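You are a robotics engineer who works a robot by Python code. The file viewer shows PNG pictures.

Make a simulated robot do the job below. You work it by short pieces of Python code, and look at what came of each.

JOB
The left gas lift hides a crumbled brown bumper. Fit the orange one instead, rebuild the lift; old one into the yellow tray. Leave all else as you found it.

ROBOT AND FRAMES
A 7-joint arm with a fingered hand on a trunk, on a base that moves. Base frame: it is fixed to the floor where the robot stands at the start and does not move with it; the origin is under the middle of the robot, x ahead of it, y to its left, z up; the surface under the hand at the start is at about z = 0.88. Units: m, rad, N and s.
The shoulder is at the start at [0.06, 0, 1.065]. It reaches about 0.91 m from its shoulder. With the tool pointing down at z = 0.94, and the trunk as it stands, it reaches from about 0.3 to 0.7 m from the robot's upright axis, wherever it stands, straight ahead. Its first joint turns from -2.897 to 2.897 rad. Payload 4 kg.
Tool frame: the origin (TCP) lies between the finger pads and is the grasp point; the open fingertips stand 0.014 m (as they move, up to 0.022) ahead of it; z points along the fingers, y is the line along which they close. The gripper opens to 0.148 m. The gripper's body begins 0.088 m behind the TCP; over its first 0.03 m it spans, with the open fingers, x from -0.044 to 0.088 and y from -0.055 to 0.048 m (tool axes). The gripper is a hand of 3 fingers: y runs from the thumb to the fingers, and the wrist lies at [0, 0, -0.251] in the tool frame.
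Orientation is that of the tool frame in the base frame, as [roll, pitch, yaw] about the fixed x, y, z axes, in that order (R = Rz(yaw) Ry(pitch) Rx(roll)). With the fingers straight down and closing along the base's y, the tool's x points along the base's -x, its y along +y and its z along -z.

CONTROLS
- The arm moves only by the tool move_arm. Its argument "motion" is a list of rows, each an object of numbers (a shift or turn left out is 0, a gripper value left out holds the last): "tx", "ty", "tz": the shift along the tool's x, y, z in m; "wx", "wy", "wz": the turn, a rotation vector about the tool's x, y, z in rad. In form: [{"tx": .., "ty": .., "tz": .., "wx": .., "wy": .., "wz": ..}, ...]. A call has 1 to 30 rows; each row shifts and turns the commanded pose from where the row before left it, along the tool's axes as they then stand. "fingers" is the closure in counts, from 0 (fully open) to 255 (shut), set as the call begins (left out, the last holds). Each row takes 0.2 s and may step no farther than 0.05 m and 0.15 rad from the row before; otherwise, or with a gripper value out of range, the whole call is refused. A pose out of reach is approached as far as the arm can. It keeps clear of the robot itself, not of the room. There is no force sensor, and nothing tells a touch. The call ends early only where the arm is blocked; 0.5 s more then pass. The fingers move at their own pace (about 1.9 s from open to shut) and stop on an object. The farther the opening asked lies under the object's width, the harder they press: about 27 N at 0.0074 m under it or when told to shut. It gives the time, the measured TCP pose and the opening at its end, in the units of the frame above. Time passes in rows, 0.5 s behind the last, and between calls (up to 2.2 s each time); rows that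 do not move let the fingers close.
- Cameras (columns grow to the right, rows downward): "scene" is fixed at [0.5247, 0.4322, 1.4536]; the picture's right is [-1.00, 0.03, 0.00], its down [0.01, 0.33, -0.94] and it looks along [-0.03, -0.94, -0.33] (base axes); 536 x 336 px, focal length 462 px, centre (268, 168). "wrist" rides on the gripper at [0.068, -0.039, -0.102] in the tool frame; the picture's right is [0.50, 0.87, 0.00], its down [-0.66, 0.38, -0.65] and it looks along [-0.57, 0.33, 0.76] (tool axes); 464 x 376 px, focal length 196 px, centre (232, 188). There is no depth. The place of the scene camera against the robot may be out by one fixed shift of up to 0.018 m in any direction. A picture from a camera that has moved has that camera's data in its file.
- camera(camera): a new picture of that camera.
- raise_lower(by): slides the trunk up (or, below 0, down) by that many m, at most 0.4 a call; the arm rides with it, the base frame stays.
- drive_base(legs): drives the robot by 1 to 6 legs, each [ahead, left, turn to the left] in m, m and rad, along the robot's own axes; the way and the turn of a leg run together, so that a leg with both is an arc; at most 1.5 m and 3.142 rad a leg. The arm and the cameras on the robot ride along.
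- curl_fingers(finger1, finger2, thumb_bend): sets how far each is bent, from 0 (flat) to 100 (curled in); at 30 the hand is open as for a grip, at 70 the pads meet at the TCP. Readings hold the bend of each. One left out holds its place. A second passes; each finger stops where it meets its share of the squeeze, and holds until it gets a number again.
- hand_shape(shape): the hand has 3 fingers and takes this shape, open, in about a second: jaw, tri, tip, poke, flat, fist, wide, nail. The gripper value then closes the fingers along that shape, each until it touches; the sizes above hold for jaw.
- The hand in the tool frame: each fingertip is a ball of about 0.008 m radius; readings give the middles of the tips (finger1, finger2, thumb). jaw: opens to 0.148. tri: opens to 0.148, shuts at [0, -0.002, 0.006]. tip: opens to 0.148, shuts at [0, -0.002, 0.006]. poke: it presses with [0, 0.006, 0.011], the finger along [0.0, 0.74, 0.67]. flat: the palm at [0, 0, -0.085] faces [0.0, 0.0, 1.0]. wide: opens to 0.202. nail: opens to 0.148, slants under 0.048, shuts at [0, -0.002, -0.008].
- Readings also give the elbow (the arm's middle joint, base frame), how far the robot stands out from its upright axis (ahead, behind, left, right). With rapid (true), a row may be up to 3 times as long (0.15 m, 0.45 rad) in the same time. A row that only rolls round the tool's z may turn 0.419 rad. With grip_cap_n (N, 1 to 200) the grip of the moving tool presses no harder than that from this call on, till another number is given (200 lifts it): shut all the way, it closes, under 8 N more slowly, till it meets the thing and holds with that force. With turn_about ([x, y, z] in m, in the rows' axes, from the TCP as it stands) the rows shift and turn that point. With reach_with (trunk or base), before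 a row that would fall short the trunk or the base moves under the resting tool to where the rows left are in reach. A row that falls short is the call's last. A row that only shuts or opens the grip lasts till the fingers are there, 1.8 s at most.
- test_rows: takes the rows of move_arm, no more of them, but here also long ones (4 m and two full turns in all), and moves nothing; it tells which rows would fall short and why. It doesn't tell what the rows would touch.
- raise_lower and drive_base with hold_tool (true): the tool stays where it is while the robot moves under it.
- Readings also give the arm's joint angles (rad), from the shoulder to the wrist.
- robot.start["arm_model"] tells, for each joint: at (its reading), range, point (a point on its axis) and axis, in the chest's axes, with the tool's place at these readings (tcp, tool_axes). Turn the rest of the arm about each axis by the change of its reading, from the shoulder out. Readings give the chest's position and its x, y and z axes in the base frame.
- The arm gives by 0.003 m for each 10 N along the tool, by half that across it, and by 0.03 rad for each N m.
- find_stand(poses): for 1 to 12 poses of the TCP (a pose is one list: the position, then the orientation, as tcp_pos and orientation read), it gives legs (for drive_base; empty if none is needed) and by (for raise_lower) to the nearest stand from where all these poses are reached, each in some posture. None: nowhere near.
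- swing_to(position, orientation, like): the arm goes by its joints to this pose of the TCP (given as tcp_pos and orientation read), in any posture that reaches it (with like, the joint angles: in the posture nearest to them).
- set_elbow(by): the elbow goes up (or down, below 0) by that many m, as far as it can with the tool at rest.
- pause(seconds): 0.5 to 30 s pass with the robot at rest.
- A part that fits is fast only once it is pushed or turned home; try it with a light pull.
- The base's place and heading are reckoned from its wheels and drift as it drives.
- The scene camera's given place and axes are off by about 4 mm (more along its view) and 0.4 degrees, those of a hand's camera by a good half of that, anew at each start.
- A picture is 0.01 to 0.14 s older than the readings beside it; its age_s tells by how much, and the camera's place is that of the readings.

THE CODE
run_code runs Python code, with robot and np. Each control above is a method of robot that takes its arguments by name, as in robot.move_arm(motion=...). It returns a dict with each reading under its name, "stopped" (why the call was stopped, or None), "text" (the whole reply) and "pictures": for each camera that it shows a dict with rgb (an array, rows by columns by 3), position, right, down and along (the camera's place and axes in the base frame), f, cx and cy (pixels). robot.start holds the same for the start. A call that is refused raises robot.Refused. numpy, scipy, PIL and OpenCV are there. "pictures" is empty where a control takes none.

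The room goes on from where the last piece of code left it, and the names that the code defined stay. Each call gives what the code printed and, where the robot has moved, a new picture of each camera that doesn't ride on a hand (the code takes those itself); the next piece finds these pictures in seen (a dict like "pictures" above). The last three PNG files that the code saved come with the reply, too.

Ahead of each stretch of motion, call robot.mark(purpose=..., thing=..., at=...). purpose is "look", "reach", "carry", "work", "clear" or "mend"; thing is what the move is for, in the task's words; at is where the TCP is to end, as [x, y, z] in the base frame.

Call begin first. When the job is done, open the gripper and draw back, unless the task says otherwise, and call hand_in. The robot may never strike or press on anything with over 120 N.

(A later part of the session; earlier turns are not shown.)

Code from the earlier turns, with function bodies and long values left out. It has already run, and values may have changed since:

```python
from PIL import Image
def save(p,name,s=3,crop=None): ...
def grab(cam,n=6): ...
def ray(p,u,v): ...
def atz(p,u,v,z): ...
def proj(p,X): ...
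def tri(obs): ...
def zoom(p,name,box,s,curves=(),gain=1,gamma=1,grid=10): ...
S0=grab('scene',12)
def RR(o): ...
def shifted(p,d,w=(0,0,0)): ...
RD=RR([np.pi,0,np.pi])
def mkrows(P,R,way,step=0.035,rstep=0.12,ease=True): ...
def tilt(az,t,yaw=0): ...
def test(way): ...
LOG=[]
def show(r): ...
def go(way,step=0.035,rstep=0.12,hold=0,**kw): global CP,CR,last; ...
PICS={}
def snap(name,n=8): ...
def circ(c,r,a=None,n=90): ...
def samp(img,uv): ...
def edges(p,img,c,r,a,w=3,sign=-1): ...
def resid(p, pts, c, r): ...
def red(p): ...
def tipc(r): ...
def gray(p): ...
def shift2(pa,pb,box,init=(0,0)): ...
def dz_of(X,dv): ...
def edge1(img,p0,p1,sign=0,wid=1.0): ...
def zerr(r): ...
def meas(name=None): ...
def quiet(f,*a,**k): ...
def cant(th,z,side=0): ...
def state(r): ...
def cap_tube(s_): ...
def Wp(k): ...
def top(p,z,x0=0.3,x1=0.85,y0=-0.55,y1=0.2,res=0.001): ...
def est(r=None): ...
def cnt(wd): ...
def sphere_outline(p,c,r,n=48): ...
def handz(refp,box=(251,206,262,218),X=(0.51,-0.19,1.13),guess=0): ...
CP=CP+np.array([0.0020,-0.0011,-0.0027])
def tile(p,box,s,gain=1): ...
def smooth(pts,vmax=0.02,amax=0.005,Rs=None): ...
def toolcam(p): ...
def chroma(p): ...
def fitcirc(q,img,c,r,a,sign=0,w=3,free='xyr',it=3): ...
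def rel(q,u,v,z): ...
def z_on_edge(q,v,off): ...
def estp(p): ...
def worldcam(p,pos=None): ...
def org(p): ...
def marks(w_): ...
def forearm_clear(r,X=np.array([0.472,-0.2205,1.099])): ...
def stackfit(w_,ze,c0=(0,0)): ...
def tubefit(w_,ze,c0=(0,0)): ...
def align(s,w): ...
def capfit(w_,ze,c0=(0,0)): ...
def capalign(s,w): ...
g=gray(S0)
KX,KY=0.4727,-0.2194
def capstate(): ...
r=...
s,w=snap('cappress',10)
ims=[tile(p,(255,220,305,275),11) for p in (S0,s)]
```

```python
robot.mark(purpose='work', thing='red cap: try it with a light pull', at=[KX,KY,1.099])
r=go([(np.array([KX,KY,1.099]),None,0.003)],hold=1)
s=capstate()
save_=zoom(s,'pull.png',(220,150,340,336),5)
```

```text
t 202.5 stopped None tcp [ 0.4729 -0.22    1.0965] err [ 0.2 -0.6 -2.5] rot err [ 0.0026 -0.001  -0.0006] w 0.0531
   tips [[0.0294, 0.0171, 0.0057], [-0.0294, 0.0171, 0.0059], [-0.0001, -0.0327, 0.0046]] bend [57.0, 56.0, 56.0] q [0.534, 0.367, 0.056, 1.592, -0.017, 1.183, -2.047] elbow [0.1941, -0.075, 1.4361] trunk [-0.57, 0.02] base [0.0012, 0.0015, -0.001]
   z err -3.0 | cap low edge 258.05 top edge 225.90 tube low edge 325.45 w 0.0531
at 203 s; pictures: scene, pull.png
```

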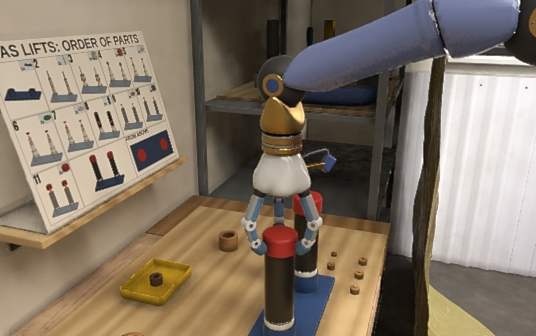

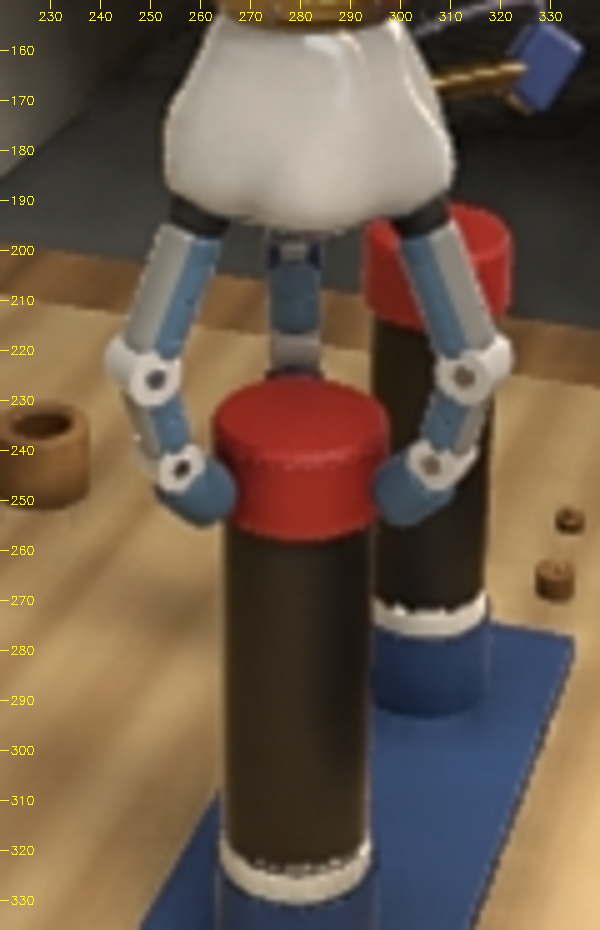

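```python
from PIL import Image
box=(255,215,305,336)
a=tile(S0,box,7,1.3); b=tile(s,box,7,1.3)
print(type(a))
try:
    im=Image.fromarray(np.concatenate([np.asarray(a),np.asarray(b)],1)); im.save('cmp.png')
except Exception as e: print(e)
for i,(p,R,r_) in enumerate(LOG):
    print(i, round(r_.get('time',0),1) if 'time' in r_ else '', np.round(p,4), np.round((np.array(r_['tcp_pos'])-p)*1000,1), r_['grip_width'])
print(list(PICS.keys()))
```

```text
6
17  [ 0.4726 -0.2194  1.092 ] [ 0.  -0.4 -0.3] 0.0496
18  [ 0.4726 -0.2194  1.0935] [ 0.3 -0.5 -1.3] 0.0496
19  [ 0.4726 -0.2194  1.095 ] [-0.2 -0.3 -0.8] 0.0496
20  [ 0.4726 -0.2194  1.0965] [ 0.4 -0.1  0.3] 0.0496
21  [ 0.4726 -0.2194  1.0965] [ 0.3 -0.2  0.2] 0.0496
22  [ 0.4726 -0.2194  1.1045] [-1.5 -0.7  0.9] 0.0508
23  [ 0.4726 -0.2194  1.0925] [ 0.1 -0.8  0.3] 0.0498
24  [ 0.4735 -0.217   1.0925] [-0.2 -0.4  0.6] 0.0499
25  [ 0.4743 -0.2147  1.0924] [-0.9 -0.9  1.1] 0.0499
26  [ 0.4752 -0.2123  1.0923] [-1.6 -0.9  2. ] 0.0498
27  [ 0.4761 -0.2098  1.0952] [ 0.  -0.5  2.3] 0.0481
28  [ 0.477  -0.2074  1.095 ] [-1.  -1.3  3.2] 0.0479
29  [ 0.4778 -0.205   1.0948] [-1.5 -1.3  3.7] 0.0475
30  [ 0.478  -0.2047  1.0988] [-0.2  0.3  2. ] 0.0471
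31  [ 0.4781 -0.2044  1.1018] [-0.8  0.5  0.7] 0.0467
32  [ 0.4781 -0.2042  1.1048] [-0.7 -0.1  2.2] 0.0467
33  [ 0.485 -0.18   1.15 ] [-2.1  0.5  1.6] 0.0476
34  [ 0.525 -0.03   1.02 ] [-1.6  1.6  1.4] 0.0474
35  [0.54  0.02  0.945] [-1.4  2.3  0.2] 0.0474
36  [0.54  0.02  0.914] [-1.1  1.6  1.5] 0.0474
37  [0.54 0.02 0.91] [-1.9  0.7  0.5] 0.0477
38  [0.54  0.02  0.907] [-2.   0.5  0.8] 0.0477
39  [0.54  0.02  0.904] [-1.8  1.2  4.3] 0.0477
40  [0.54   0.02   0.9072] [-1.6  1.2  1.4] 0.0671
41  [0.54 0.02 0.95] [-1.7  1.5  1.9] 0.0716
42  [ 0.4728 -0.221   1.118 ] [-2.1  0.7  2.6] 0.035
43  [ 0.4718 -0.2201  1.104 ] [-0.3  0.  -1.6] 0.0259
44  [ 0.4718 -0.2201  1.101 ] [ 0.6 -1.2 -2.3] 0.0272
45  [ 0.4718 -0.2201  1.0985] [ 0.1 -0.6 -0.8] 0.0276
46  [ 0.4718 -0.2201  1.101 ] [ 0.2 -1.1 -3. ] 0.0276
47  [ 0.4718 -0.2201  1.101 ] [ 0.  -0.1 -2.8] 0.0152
48  [ 0.4767 -0.2065  1.1016] [-1.1 -0.4 -2.1] 0.0147
49  [ 0.4768 -0.2062  1.1056] [ 0.  -1.  -6.3] 0.0146
50  [ 0.4767 -0.2065  1.1016] [ 0.6 -0.4 -3.3] 0.0141
51  [ 0.4768 -0.2063  1.1046] [ 0.8 -2.4 -3.4] 0.0142
52  [ 0.4769 -0.2061  1.1086] [ 0.5  0.3 -2.4] 0.013
53  [ 0.4722 -0.2191  1.113 ] [ 1.1 -1.6 -3.2] 0.0663
54  [ 0.4733 -0.2203  1.076 ] [-0.3  1.  -2. ] 0.0663
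55  [ 0.4733 -0.2203  1.076 ] [-0.3  0.9 -2.2] 0.0432
56  [ 0.4767 -0.211   1.0777] [-0.7 -0.7 -1.4] 0.0436
57  [ 0.4773 -0.2094  1.0801] [ 0.3 -0.7 -1.5] 0.0433
58  [ 0.4773 -0.2093  1.0826] [ 0.1 -0.9 -2.8] 0.0433
59  [ 0.4774 -0.2091  1.0846] [-0.7 -1.4 -0.8] 0.0433
60  [ 0.4788 -0.2051  1.0782] [-2.2 -3.1 -1.8] 0.0436
61  [ 0.4789 -0.2048  1.0811] [-1.6 -3.8 -0.8] 0.0436
62  [ 0.4733 -0.2203  1.085 ] [-0.1  0.   0.5] 0.0439
63  [ 0.4733 -0.221   1.105 ] [-1.2  0.1  0.9] 0.0439
64  [ 0.4733 -0.2213  1.238 ] [-0.2 -0.7 -2. ] 0.0441
65  [ 0.64  -0.05   1.026] [-1.4 -0.4  0.6] 0.0439
66  [ 0.64  -0.05   1.018] [-0.5 -0.6  1.8] 0.0439
67  [ 0.64   -0.05    1.0155] [-0.5 -0.2  0.5] 0.0439
68  [ 0.64   -0.05    1.0135] [-0.9 -0.4  2. ] 0.0441
69  [ 0.64   -0.05    1.0152] [-1.2 -0.4  0.7] 0.0636
70  [ 0.64  -0.05   1.075] [-0.2  1.1  1.8] 0.0636
71  [ 0.4725 -0.2205  1.122 ] [-1.7 -2.6 -1.3] 0.042
72  [ 0.4724 -0.2201  1.0765] [-1.9 -0.7 -1.7] 0.042
73  [ 0.4724 -0.2201  1.0757] [-1.7 -0.5 -1.3] 0.0256
74  [ 0.4724 -0.2201  1.0837] [-1.   0.2  0.5] 0.0257
75  [ 0.4724 -0.2201  1.12  ] [-0.7 -0.6 -0.2] 0.0257
76  [ 0.544 -0.123  1.   ] [-1.6  0.9 -0.7] 0.0256
77  [ 0.544 -0.123  0.948] [-1.4  0.6  0. ] 0.0256
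78  [ 0.5436 -0.1232  0.9245] [ 0.  -0.8  0.9] 0.0259
79  [ 0.5414 -0.1231  0.9225] [-1.2  0.8  0.6] 0.0259
80  [ 0.5414 -0.1231  0.9203] [-1.1  0.7  1.1] 0.0257
81  [ 0.5414 -0.1231  0.9183] [-0.5  0.6 -0.2] 0.0261
82  [ 0.5409 -0.1233  0.9168] [-0.3  0.1  0.9] 0.0261
83  [ 0.5408 -0.1228  0.9157] [-0.7  1.4  2.3] 0.0261
84  [ 0.5408 -0.123   0.9142] [0.1 0.9 2.3] 0.0263
85  [ 0.5408 -0.123   0.9142] [-0.7  1.   0.9] 0.0452
86  [ 0.5408 -0.123   0.965 ] [-0.1  1.1  0.6] 0.0452
87  [ 0.4724 -0.2201  1.0535] [-0.7  0.8  0.8] 0.0452
88  [ 0.4726 -0.221   1.0495] [-0.8  1.3  0.4] 0.0251
89  [ 0.4726 -0.221   1.068 ] [-2.1  0.6  0.4] 0.0251
90  [ 0.4726 -0.221   1.128 ] [-1.7  0.1 -1.2] 0.0247
91  [ 0.685 -0.381  0.985] [ 0.6 -0.1 -0.6] 0.0248
92  [ 0.707 -0.397  0.921] [-0.2 -0.  -0.3] 0.0245
93  [ 0.714 -0.4    0.916] [-0.5  1.1  0.2] 0.0245
94  [ 0.714 -0.4    0.916] [-1.2 -0.7  1. ] 0.0385
95  [ 0.69 -0.38  0.99] [-1.  -1.1  0.5] 0.0395
96  [ 0.5408 -0.123   0.965 ] [-0.5  0.1 -0.3] 0.0433
97  [ 0.5408 -0.123   0.9072] [-1.7  0.7  0.7] 0.0433
98  [ 0.5424 -0.1225  0.9072] [-1.4  0.7  0. ] 0.0433
99  [ 0.5424 -0.1225  0.9072] [-1.7  0.6  0.2] 0.0256
100  [ 0.5424 -0.1225  0.93  ] [-0.7  0.5  0.3] 0.0253
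101  [ 0.4726 -0.2205  1.131 ] [-0.4 -0.4  1.1] 0.0253
102  [ 0.4734 -0.2195  1.103 ] [ 0.1 -0.4 -0.3] 0.0253
103  [ 0.4732 -0.2195  1.095 ] [-0.3  0.  -1.9] 0.0253
104  [ 0.4732 -0.2195  1.09  ] [ 0.7  0.  -0.9] 0.0253
105  [ 0.4732 -0.2195  1.084 ] [ 0.1 -0.3 -0.8] 0.0253
106  [ 0.4729 -0.2198  1.0495] [-0.1  0.5  0.5] 0.0252
107  [ 0.4726 -0.22    1.0472] [0.6 1.8 1.5] 0.0251
108  [ 0.4726 -0.22    1.049 ] [ 1.3  0.1 -1.5] 0.0451
109  [ 0.4726 -0.22    1.125 ] [ 0.2  1.7 -0.8] 0.052
110  [ 0.64  -0.05   1.016] [-0.2  1.   0.6] 0.0677
111  [ 0.64  -0.05   1.016] [0.  1.4 0.4] 0.0462
112  [ 0.64  -0.05   1.016] [-0.1  1.2  0.1] 0.0455
113  [ 0.64 -0.05  1.04] [ 0.8  0.2 -0.7] 0.0455
114  [ 0.4725 -0.2203  1.238 ] [ 1.5 -1.2 -1.3] 0.0455
115  [ 0.4718 -0.2198  1.119 ] [ 0.7 -1.4  0.3] 0.0451
116  [ 0.4703 -0.2182  1.1175] [ 0.2 -0.3 -1.3] 0.0455
117  [ 0.4709 -0.2186  1.104 ] [ 0.8 -1.2 -0.8] 0.0456
118  [ 0.4709 -0.2186  1.0925] [ 0.7  0.4 -1.2] 0.0458
119  [ 0.4709 -0.2186  1.088 ] [ 1.1 -1.1 -2. ] 0.0458
120  [ 0.4709 -0.2186  1.084 ] [ 1.1 -1.3 -0.9] 0.0458
121  [ 0.4709 -0.2186  1.08  ] [ 0.5  0.1 -0.7] 0.0458
122  [ 0.4709 -0.2186  1.0775] [ 1.2 -0.9 -1.1] 0.0458
123  [ 0.4709 -0.2186  1.0755] [-0.2 -0.8  0.1] 0.0458
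124  [ 0.4709 -0.2186  1.0735] [-0.1 -0.7  1.7] 0.0456
125  [ 0.4709 -0.2186  1.0755] [ 1.2 -0.8 -1.7] 0.0606
126  [ 0.4709 -0.2186  1.124 ] [1.9 1.1 0.1] 0.0625
127  [ 0.4709 -0.2186  1.12  ] [ 1.4 -0.4  0.2] 0.0069
128  [ 0.472  -0.2189  1.112 ] [ 1.5  0.2 -0.1] 0.0063
129  [ 0.472  -0.2189  1.109 ] [1.9 0.9 0.3] 0.0076
130  [ 0.472  -0.2189  1.1065] [1.6 0.8 3.1] 0.0047
131  [ 0.472  -0.2189  1.104 ] [ 0.8 -0.6  5.6] 0.0073
132  [ 0.4715 -0.2194  1.12  ] [-0.2 -0.9 -1.7] 0.0668
133  [ 0.4714 -0.2191  1.077 ] [ 1.  -1.2 -1.5] 0.0668
134  [ 0.4714 -0.2191  1.077 ] [ 1.  -1.3 -1.8] 0.0457
135  [ 0.4714 -0.2191  1.085 ] [ 1.5 -0.7 -4. ] 0.0457
136  [ 0.4714 -0.2191  1.0752] [ 0.9 -0.7  0.8] 0.0455
137  [ 0.4714 -0.2191  1.0752] [ 0.5 -0.7 -1.6] 0.0776
138  [ 0.4714 -0.2191  1.122 ] [-1.9  0.1 -0.7] 0.0776
139  [0.539 0.021 0.95 ] [-0.4 -0.3 -1. ] 0.0776
140  [0.5388 0.0207 0.9078] [ 0.5 -0.6  0.5] 0.0776
141  [0.5373 0.0202 0.9078] [1.7 0.3 0.2] 0.0776
142  [0.5373 0.0202 0.9078] [1.7 0.5 0.1] 0.0527
143  [ 0.4722 -0.2195  1.108 ] [ 0.7  0.5 -0.2] 0.0527
144  [ 0.4727 -0.2194  1.097 ] [ 0.   0.  -2.4] 0.0536
145  [ 0.4727 -0.2194  1.094 ] [ 1.2 -0.5 -1.2] 0.0531
146  [ 0.4727 -0.2194  1.091 ] [ 0.8 -0.2  0.3] 0.0532
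147  [ 0.4727 -0.2194  1.088 ] [ 0.8 -0.4  2.8] 0.0531
148  [ 0.4727 -0.2194  1.099 ] [ 0.2 -0.6 -2.5] 0.0531
['precap', 'capgrip', 'cappull', 'cappull2', 'cappull3', 'cappull4', 'back1', 'back2', 'back3', 'pullB', 'ease', 'ease2', 'cant1', 'cant2', 'cant3', 'capoff', 'carry1', 'carry2', 'capdown', 'capleft', 'prenut', 'nutA', 'nutB', 'nutgrip', 'nutcant', 'nutpull', 'nutease', 'nutpull2', 'nutpull3', 'pretube', 'tubegrip', 'tubecant', 'tubepull', 'tubecant2', 'tubepull2', 'tubeup1', 'tubeup2', 'tubeup3', 'tubecarry', 'tubedown', 'tubeleft', 'prestack', 'stackA', 'stackB', 'stackC', 'stackD', 'overO1', 'overO2', 'overO3', 'overO4', 'overO5', 'stackset', 'stackleft', 'preold', 'oldgrip', 'oldup', 'overtray', 'intray', 'traydrop', 'trayleft', 'preorange', 'orangeA', 'orangeB', 'overrod1', 'overrod2', 'thread1', 'seated', 'bumperdone', 'pretube2', 'tubegrip2', 'tubelift2', 'tubeover', 'tubelow1', 'tubelow2', 'tubelow3', 'tubelow4', 'tubehome', 'ringproud', 'prepress', 'ringpressed', 'testA', 'testB', 'precapfetch', 'precap2', 'capgrip2', 'capover', 'cappress']
at 203 s; pictures: cmp.png
```

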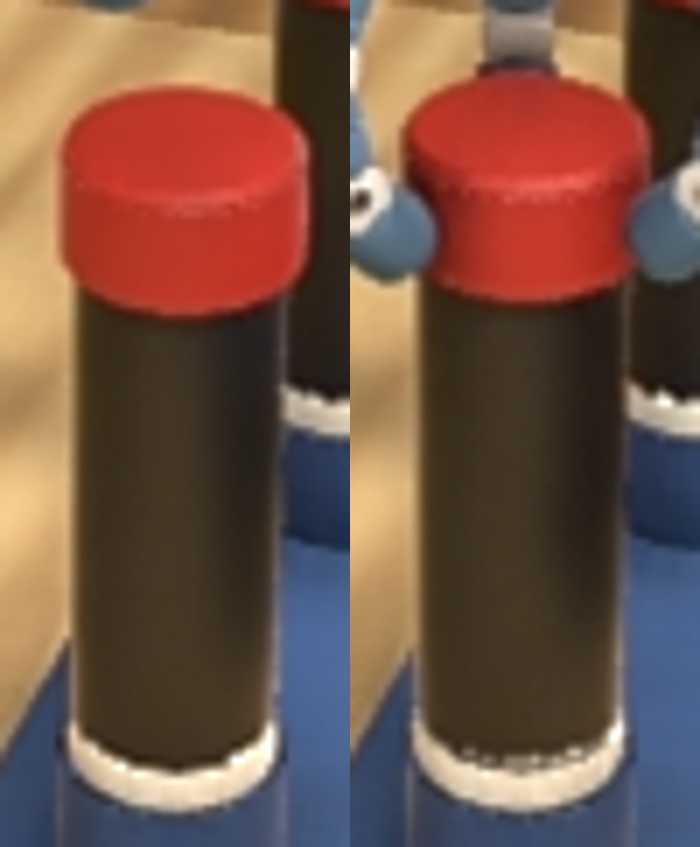

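```python
def sc(n):
    v=PICS[n]
    return v[0] if isinstance(v,(tuple,list)) else (v['scene'] if 'scene' in v else v)
box=(258,305,302,336)
s=grab('scene',8)
names=['pullB','ease','testA','testB','cappress']
ims=[np.asarray(tile(S0,box,9,1.3))]+[np.asarray(tile(sc(n),box,9,1.3)) for n in names]+[np.asarray(tile(s,box,9,1.3))]
ims.append(np.zeros_like(ims[0]))
Image.fromarray(np.concatenate([np.concatenate(ims[:4],1),np.concatenate(ims[4:],1)],0)).save('cmp.png')
for n,p in [('S0',S0)]+[(n,sc(n)) for n in names]+[('now',s)]:
    print(n, np.round(gray(p)[318:335,277:282].mean(1)).astype(int), 'cap low', round(edge1(red(p),(281,235),(281,268),-1,3)[1],2))
```

```text
S0 [ 40  40  39  39  38  34  43 114 180 172 165 155 123  61  56  60  60] cap low 260.05
pullB [ 41  40  40  38  44  87  99 119 179 173 169 167 164  75  54  61  61] cap low 257.4
ease [ 41  42  41  41  40  51  75 110 190 178 171 168 165  76  55  62  62] cap low 258.1
testA [ 42  41  41  40  40  37  35  94 182 172 163 153 130  66  57  59  59] cap low 249.95
testB [ 40  40  38  38  84 141 126 129 171 166 160 153 130  66  57  59  60] cap low 246.8
cappress [ 41  41  40  40  39  34  46 118 175 170 164 155 118  59  58  60  61] cap low 260.05
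now [ 41  40  40  36  49  99  97 133 174 169 164 156 118  60  59  61  61] cap low 258.05
at 203 s; pictures: cmp.png
```

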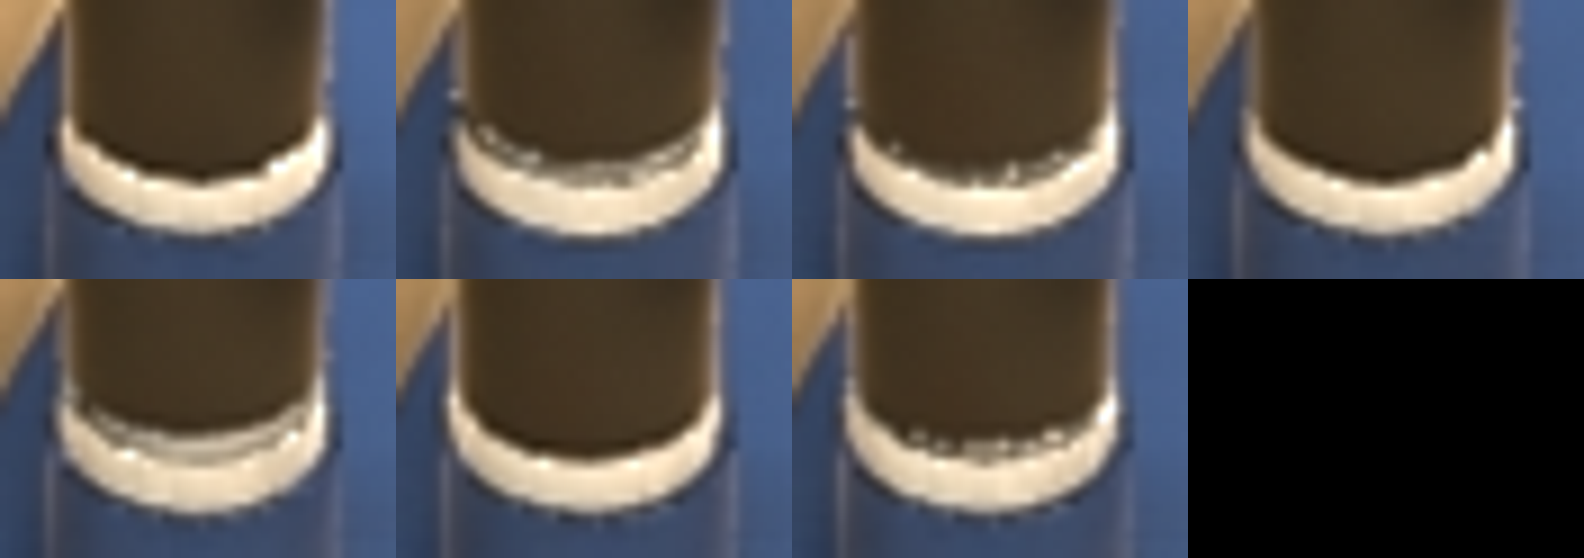

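```python
robot.mark(purpose='work', thing='left gas lift: seat it again after the light pull', at=[KX,KY,1.0895])
r=go([(np.array([KX,KY,1.0895]),None,0.004)],hold=1)
s=capstate()
print(np.round(gray(s)[318:335,277:282].mean(1)).astype(int))
print(np.round(gray(S0)[318:335,277:282].mean(1)).astype(int))
```

```text
t 203.4 stopped None tcp [ 0.4728 -0.2208  1.0901] err [ 0.1 -1.4  0.6] rot err [ 0.0026 -0.003  -0.0006] w 0.0532
   tips [[0.0294, 0.0171, 0.0057], [-0.0294, 0.0171, 0.0059], [-0.0001, -0.0327, 0.0046]] bend [57.0, 56.0, 56.0] q [0.536, 0.372, 0.056, 1.604, -0.017, 1.166, -2.047] elbow [0.1938, -0.0784, 1.4337] trunk [-0.57, 0.02] base [0.0012, 0.0015, -0.001]
   z err 0.4 | cap low edge 259.80 top edge 227.85 tube low edge 325.55 w 0.0532
[ 41  41  40  40  39  33  52 130 173 169 163 153 116  58  58  59  61]
[ 40  40  39  39  38  34  43 114 180 172 165 155 123  61  56  60  60]
at 203 s; pictures: scene
```

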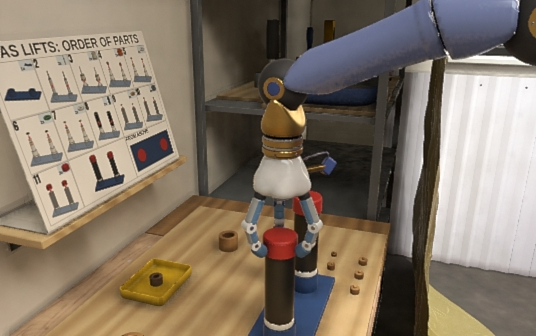

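```python
robot.mark(purpose='clear', thing='red cap of the left gas lift', at=[0.42,-0.175,1.21])
r=go([],hold=3,fingers=cnt(0.078))
r=go([(np.array([KX,KY,1.10]),None,0.012),(np.array([KX,KY,1.145]),None,0.025)])
r=go([(np.array([0.46,-0.21,1.175]),None,0.035),(np.array([0.42,-0.175,1.21]),None,0.025)],fingers=0,hold=1)
s=capstate()
w=robot.camera(camera='wrist')['pictures']['wrist']
Image.fromarray(np.asarray(w['rgb']).astype(np.uint8)).resize((928,752),Image.LANCZOS).save('w.png')
box=(100,170,400,336)
Image.fromarray(np.concatenate([np.asarray(tile(S0,box,4,1.1)),np.asarray(tile(s,box,4,1.1))],0)).save('cmp.png')
d=np.abs(s['rgb'].astype(float)-S0['rgb'].astype(float)).max(2)
Image.fromarray(np.clip(d*4,0,255).astype(np.uint8)).resize((1072,672),Image.NEAREST).save('diff.png')
print(np.round(gray(s)[318:335,277:282].mean(1)).astype(int))
print(np.round(gray(S0)[318:335,277:282].mean(1)).astype(int))
```

```text
t 205.2 stopped None tcp [ 0.4724 -0.22    1.0885] err [-0.3 -0.6 -1. ] rot err [ 0.0026 -0.002  -0.0006] w 0.0776
   tips [[0.0412, 0.0241, 0.0061], [-0.0395, 0.0227, 0.0058], [-0.0009, -0.047, 0.0062]] bend [49.0, 49.0, 49.0] q [0.534, 0.374, 0.056, 1.607, -0.017, 1.162, -2.047] elbow [0.1946, -0.0792, 1.435] trunk [-0.57, 0.02] base [0.0012, 0.0015, -0.001]
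t 206.2 stopped None tcp [ 0.4721 -0.2198  1.1438] err [-0.6 -0.4 -1.2] rot err [ 0.0026 -0.002  -0.0006] w 0.0776
   tips [[0.0412, 0.0241, 0.0061], [-0.0395, 0.0227, 0.0058], [-0.0009, -0.047, 0.0062]] bend [49.0, 49.0, 49.0] q [0.536, 0.333, 0.058, 1.491, -0.016, 1.318, -2.049] elbow [0.1856, -0.0716, 1.4429] trunk [-0.57, 0.02] base [0.0012, 0.0015, -0.001]
t 207.6 stopped None tcp [ 0.4198 -0.1754  1.2087] err [-0.2 -0.4 -1.3] rot err [ 0.0026 -0.002  -0.0006] w 0.1475
   tips [[0.0708, 0.0412, 0.0052], [-0.0718, 0.0405, 0.0053], [0.0001, -0.0824, 0.0059]] bend [30.0, 30.0, 30.0] q [0.52, 0.115, 0.07, 1.585, -0.005, 1.442, -2.021] elbow [0.1263, -0.0351, 1.4649] trunk [-0.57, 0.02] base [0.0012, 0.0015, -0.001]
   z err -1.6 | cap low edge 259.95 top edge 228.00 tube low edge 325.55 w 0.1475
[ 41  41  40  40  39  33  51 130 178 172 166 156 117  57  58  60  60]
[ 40  40  39  39  38  34  43 114 180 172 165 155 123  61  56  60  60]
at 208 s; pictures: scene, w.png, cmp.png, diff.png
```

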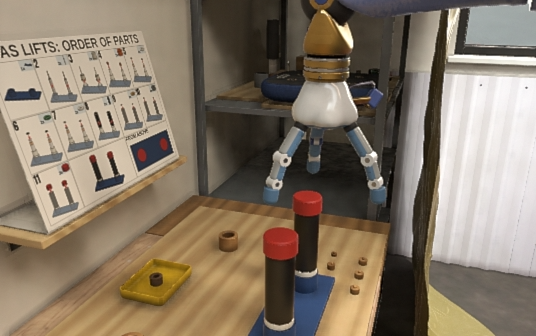

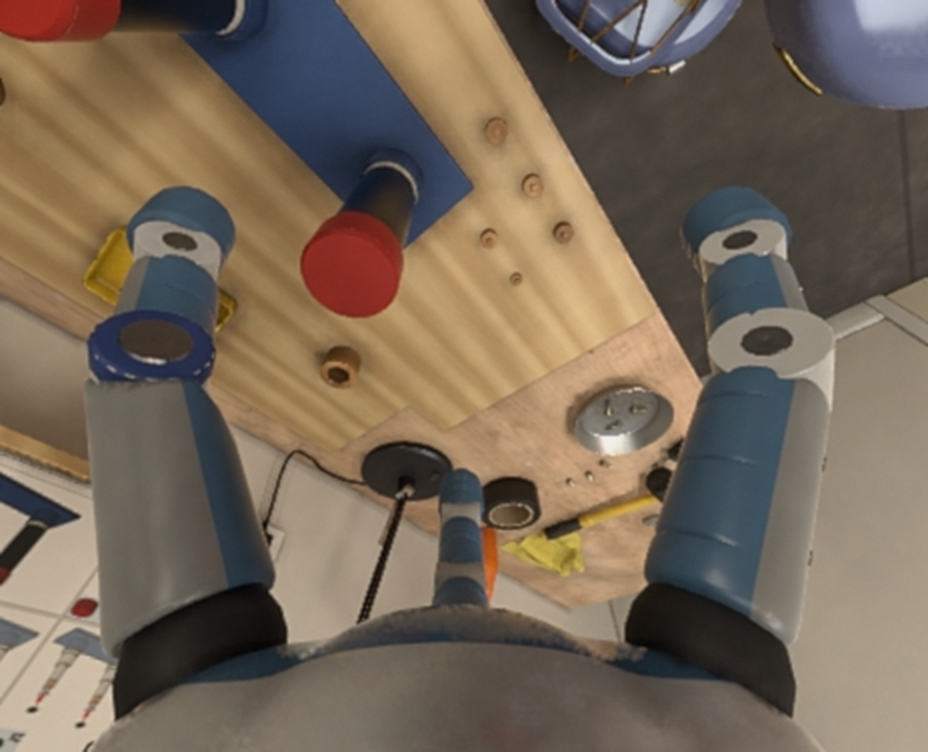

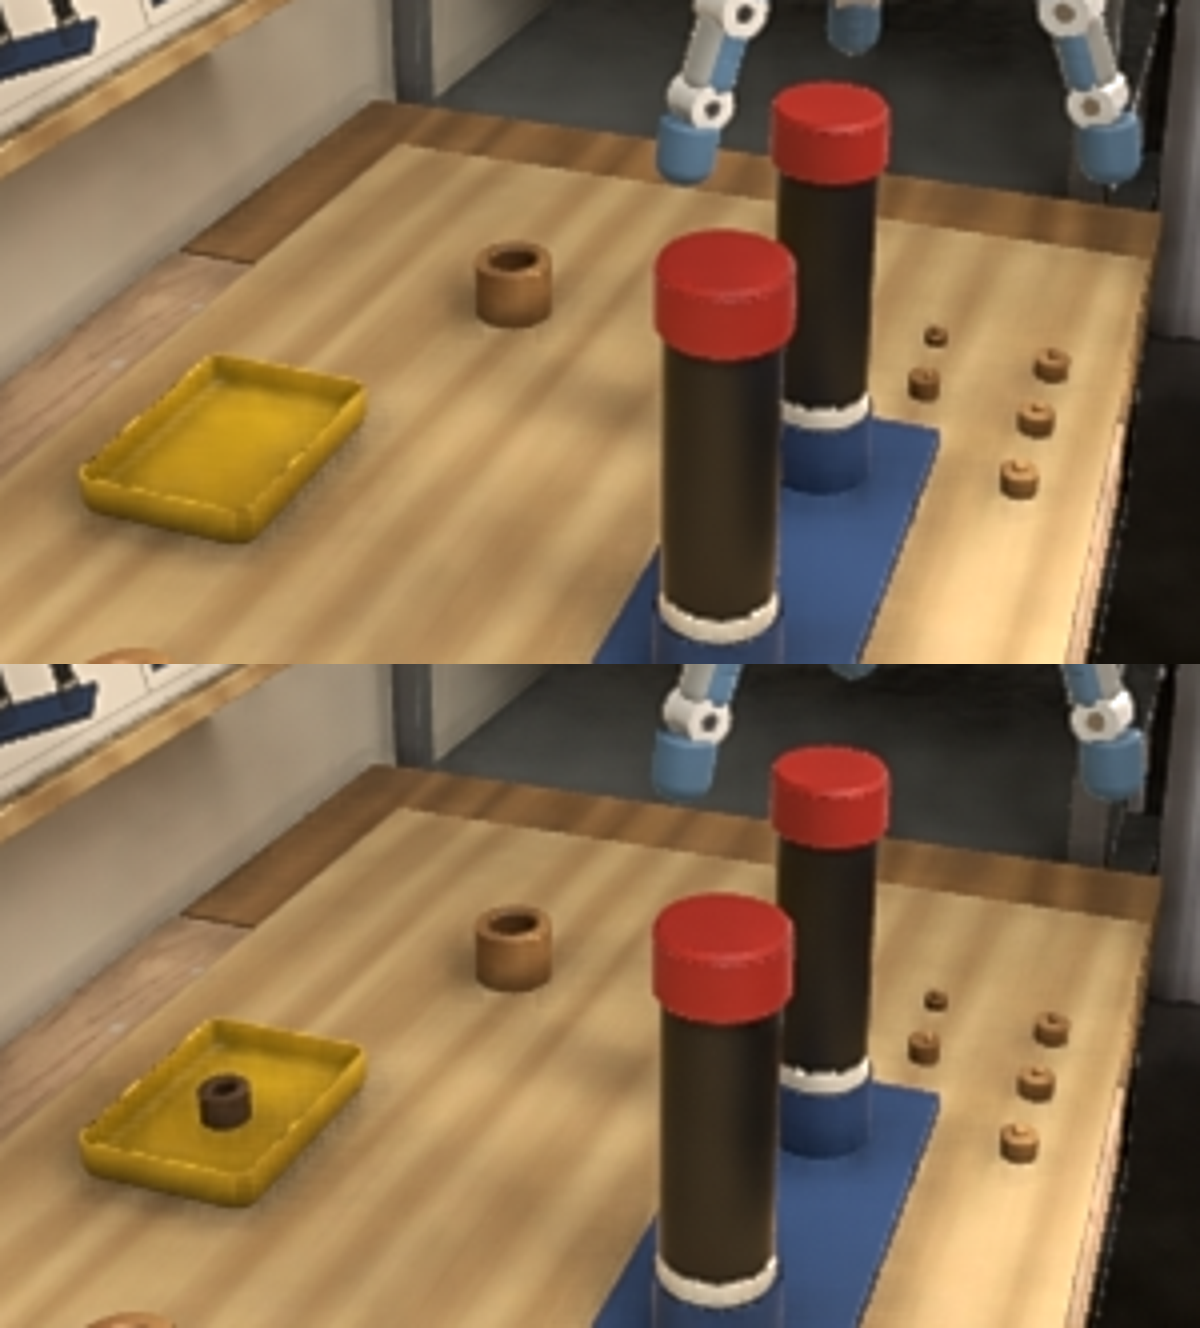

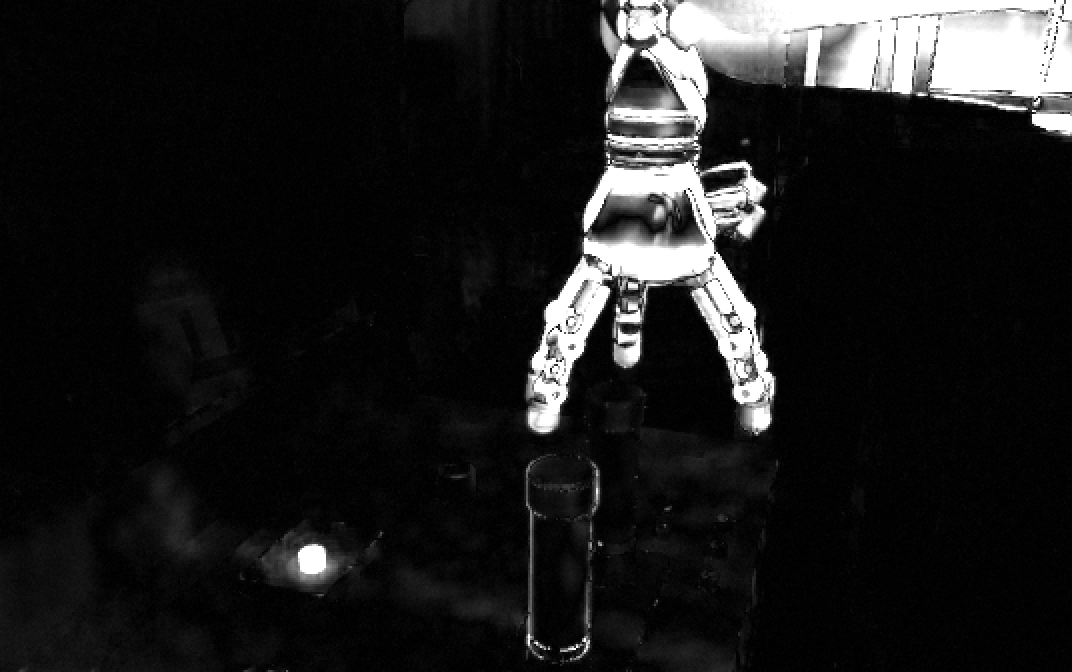

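Request:
hand_in()

```text
Handed in.
```

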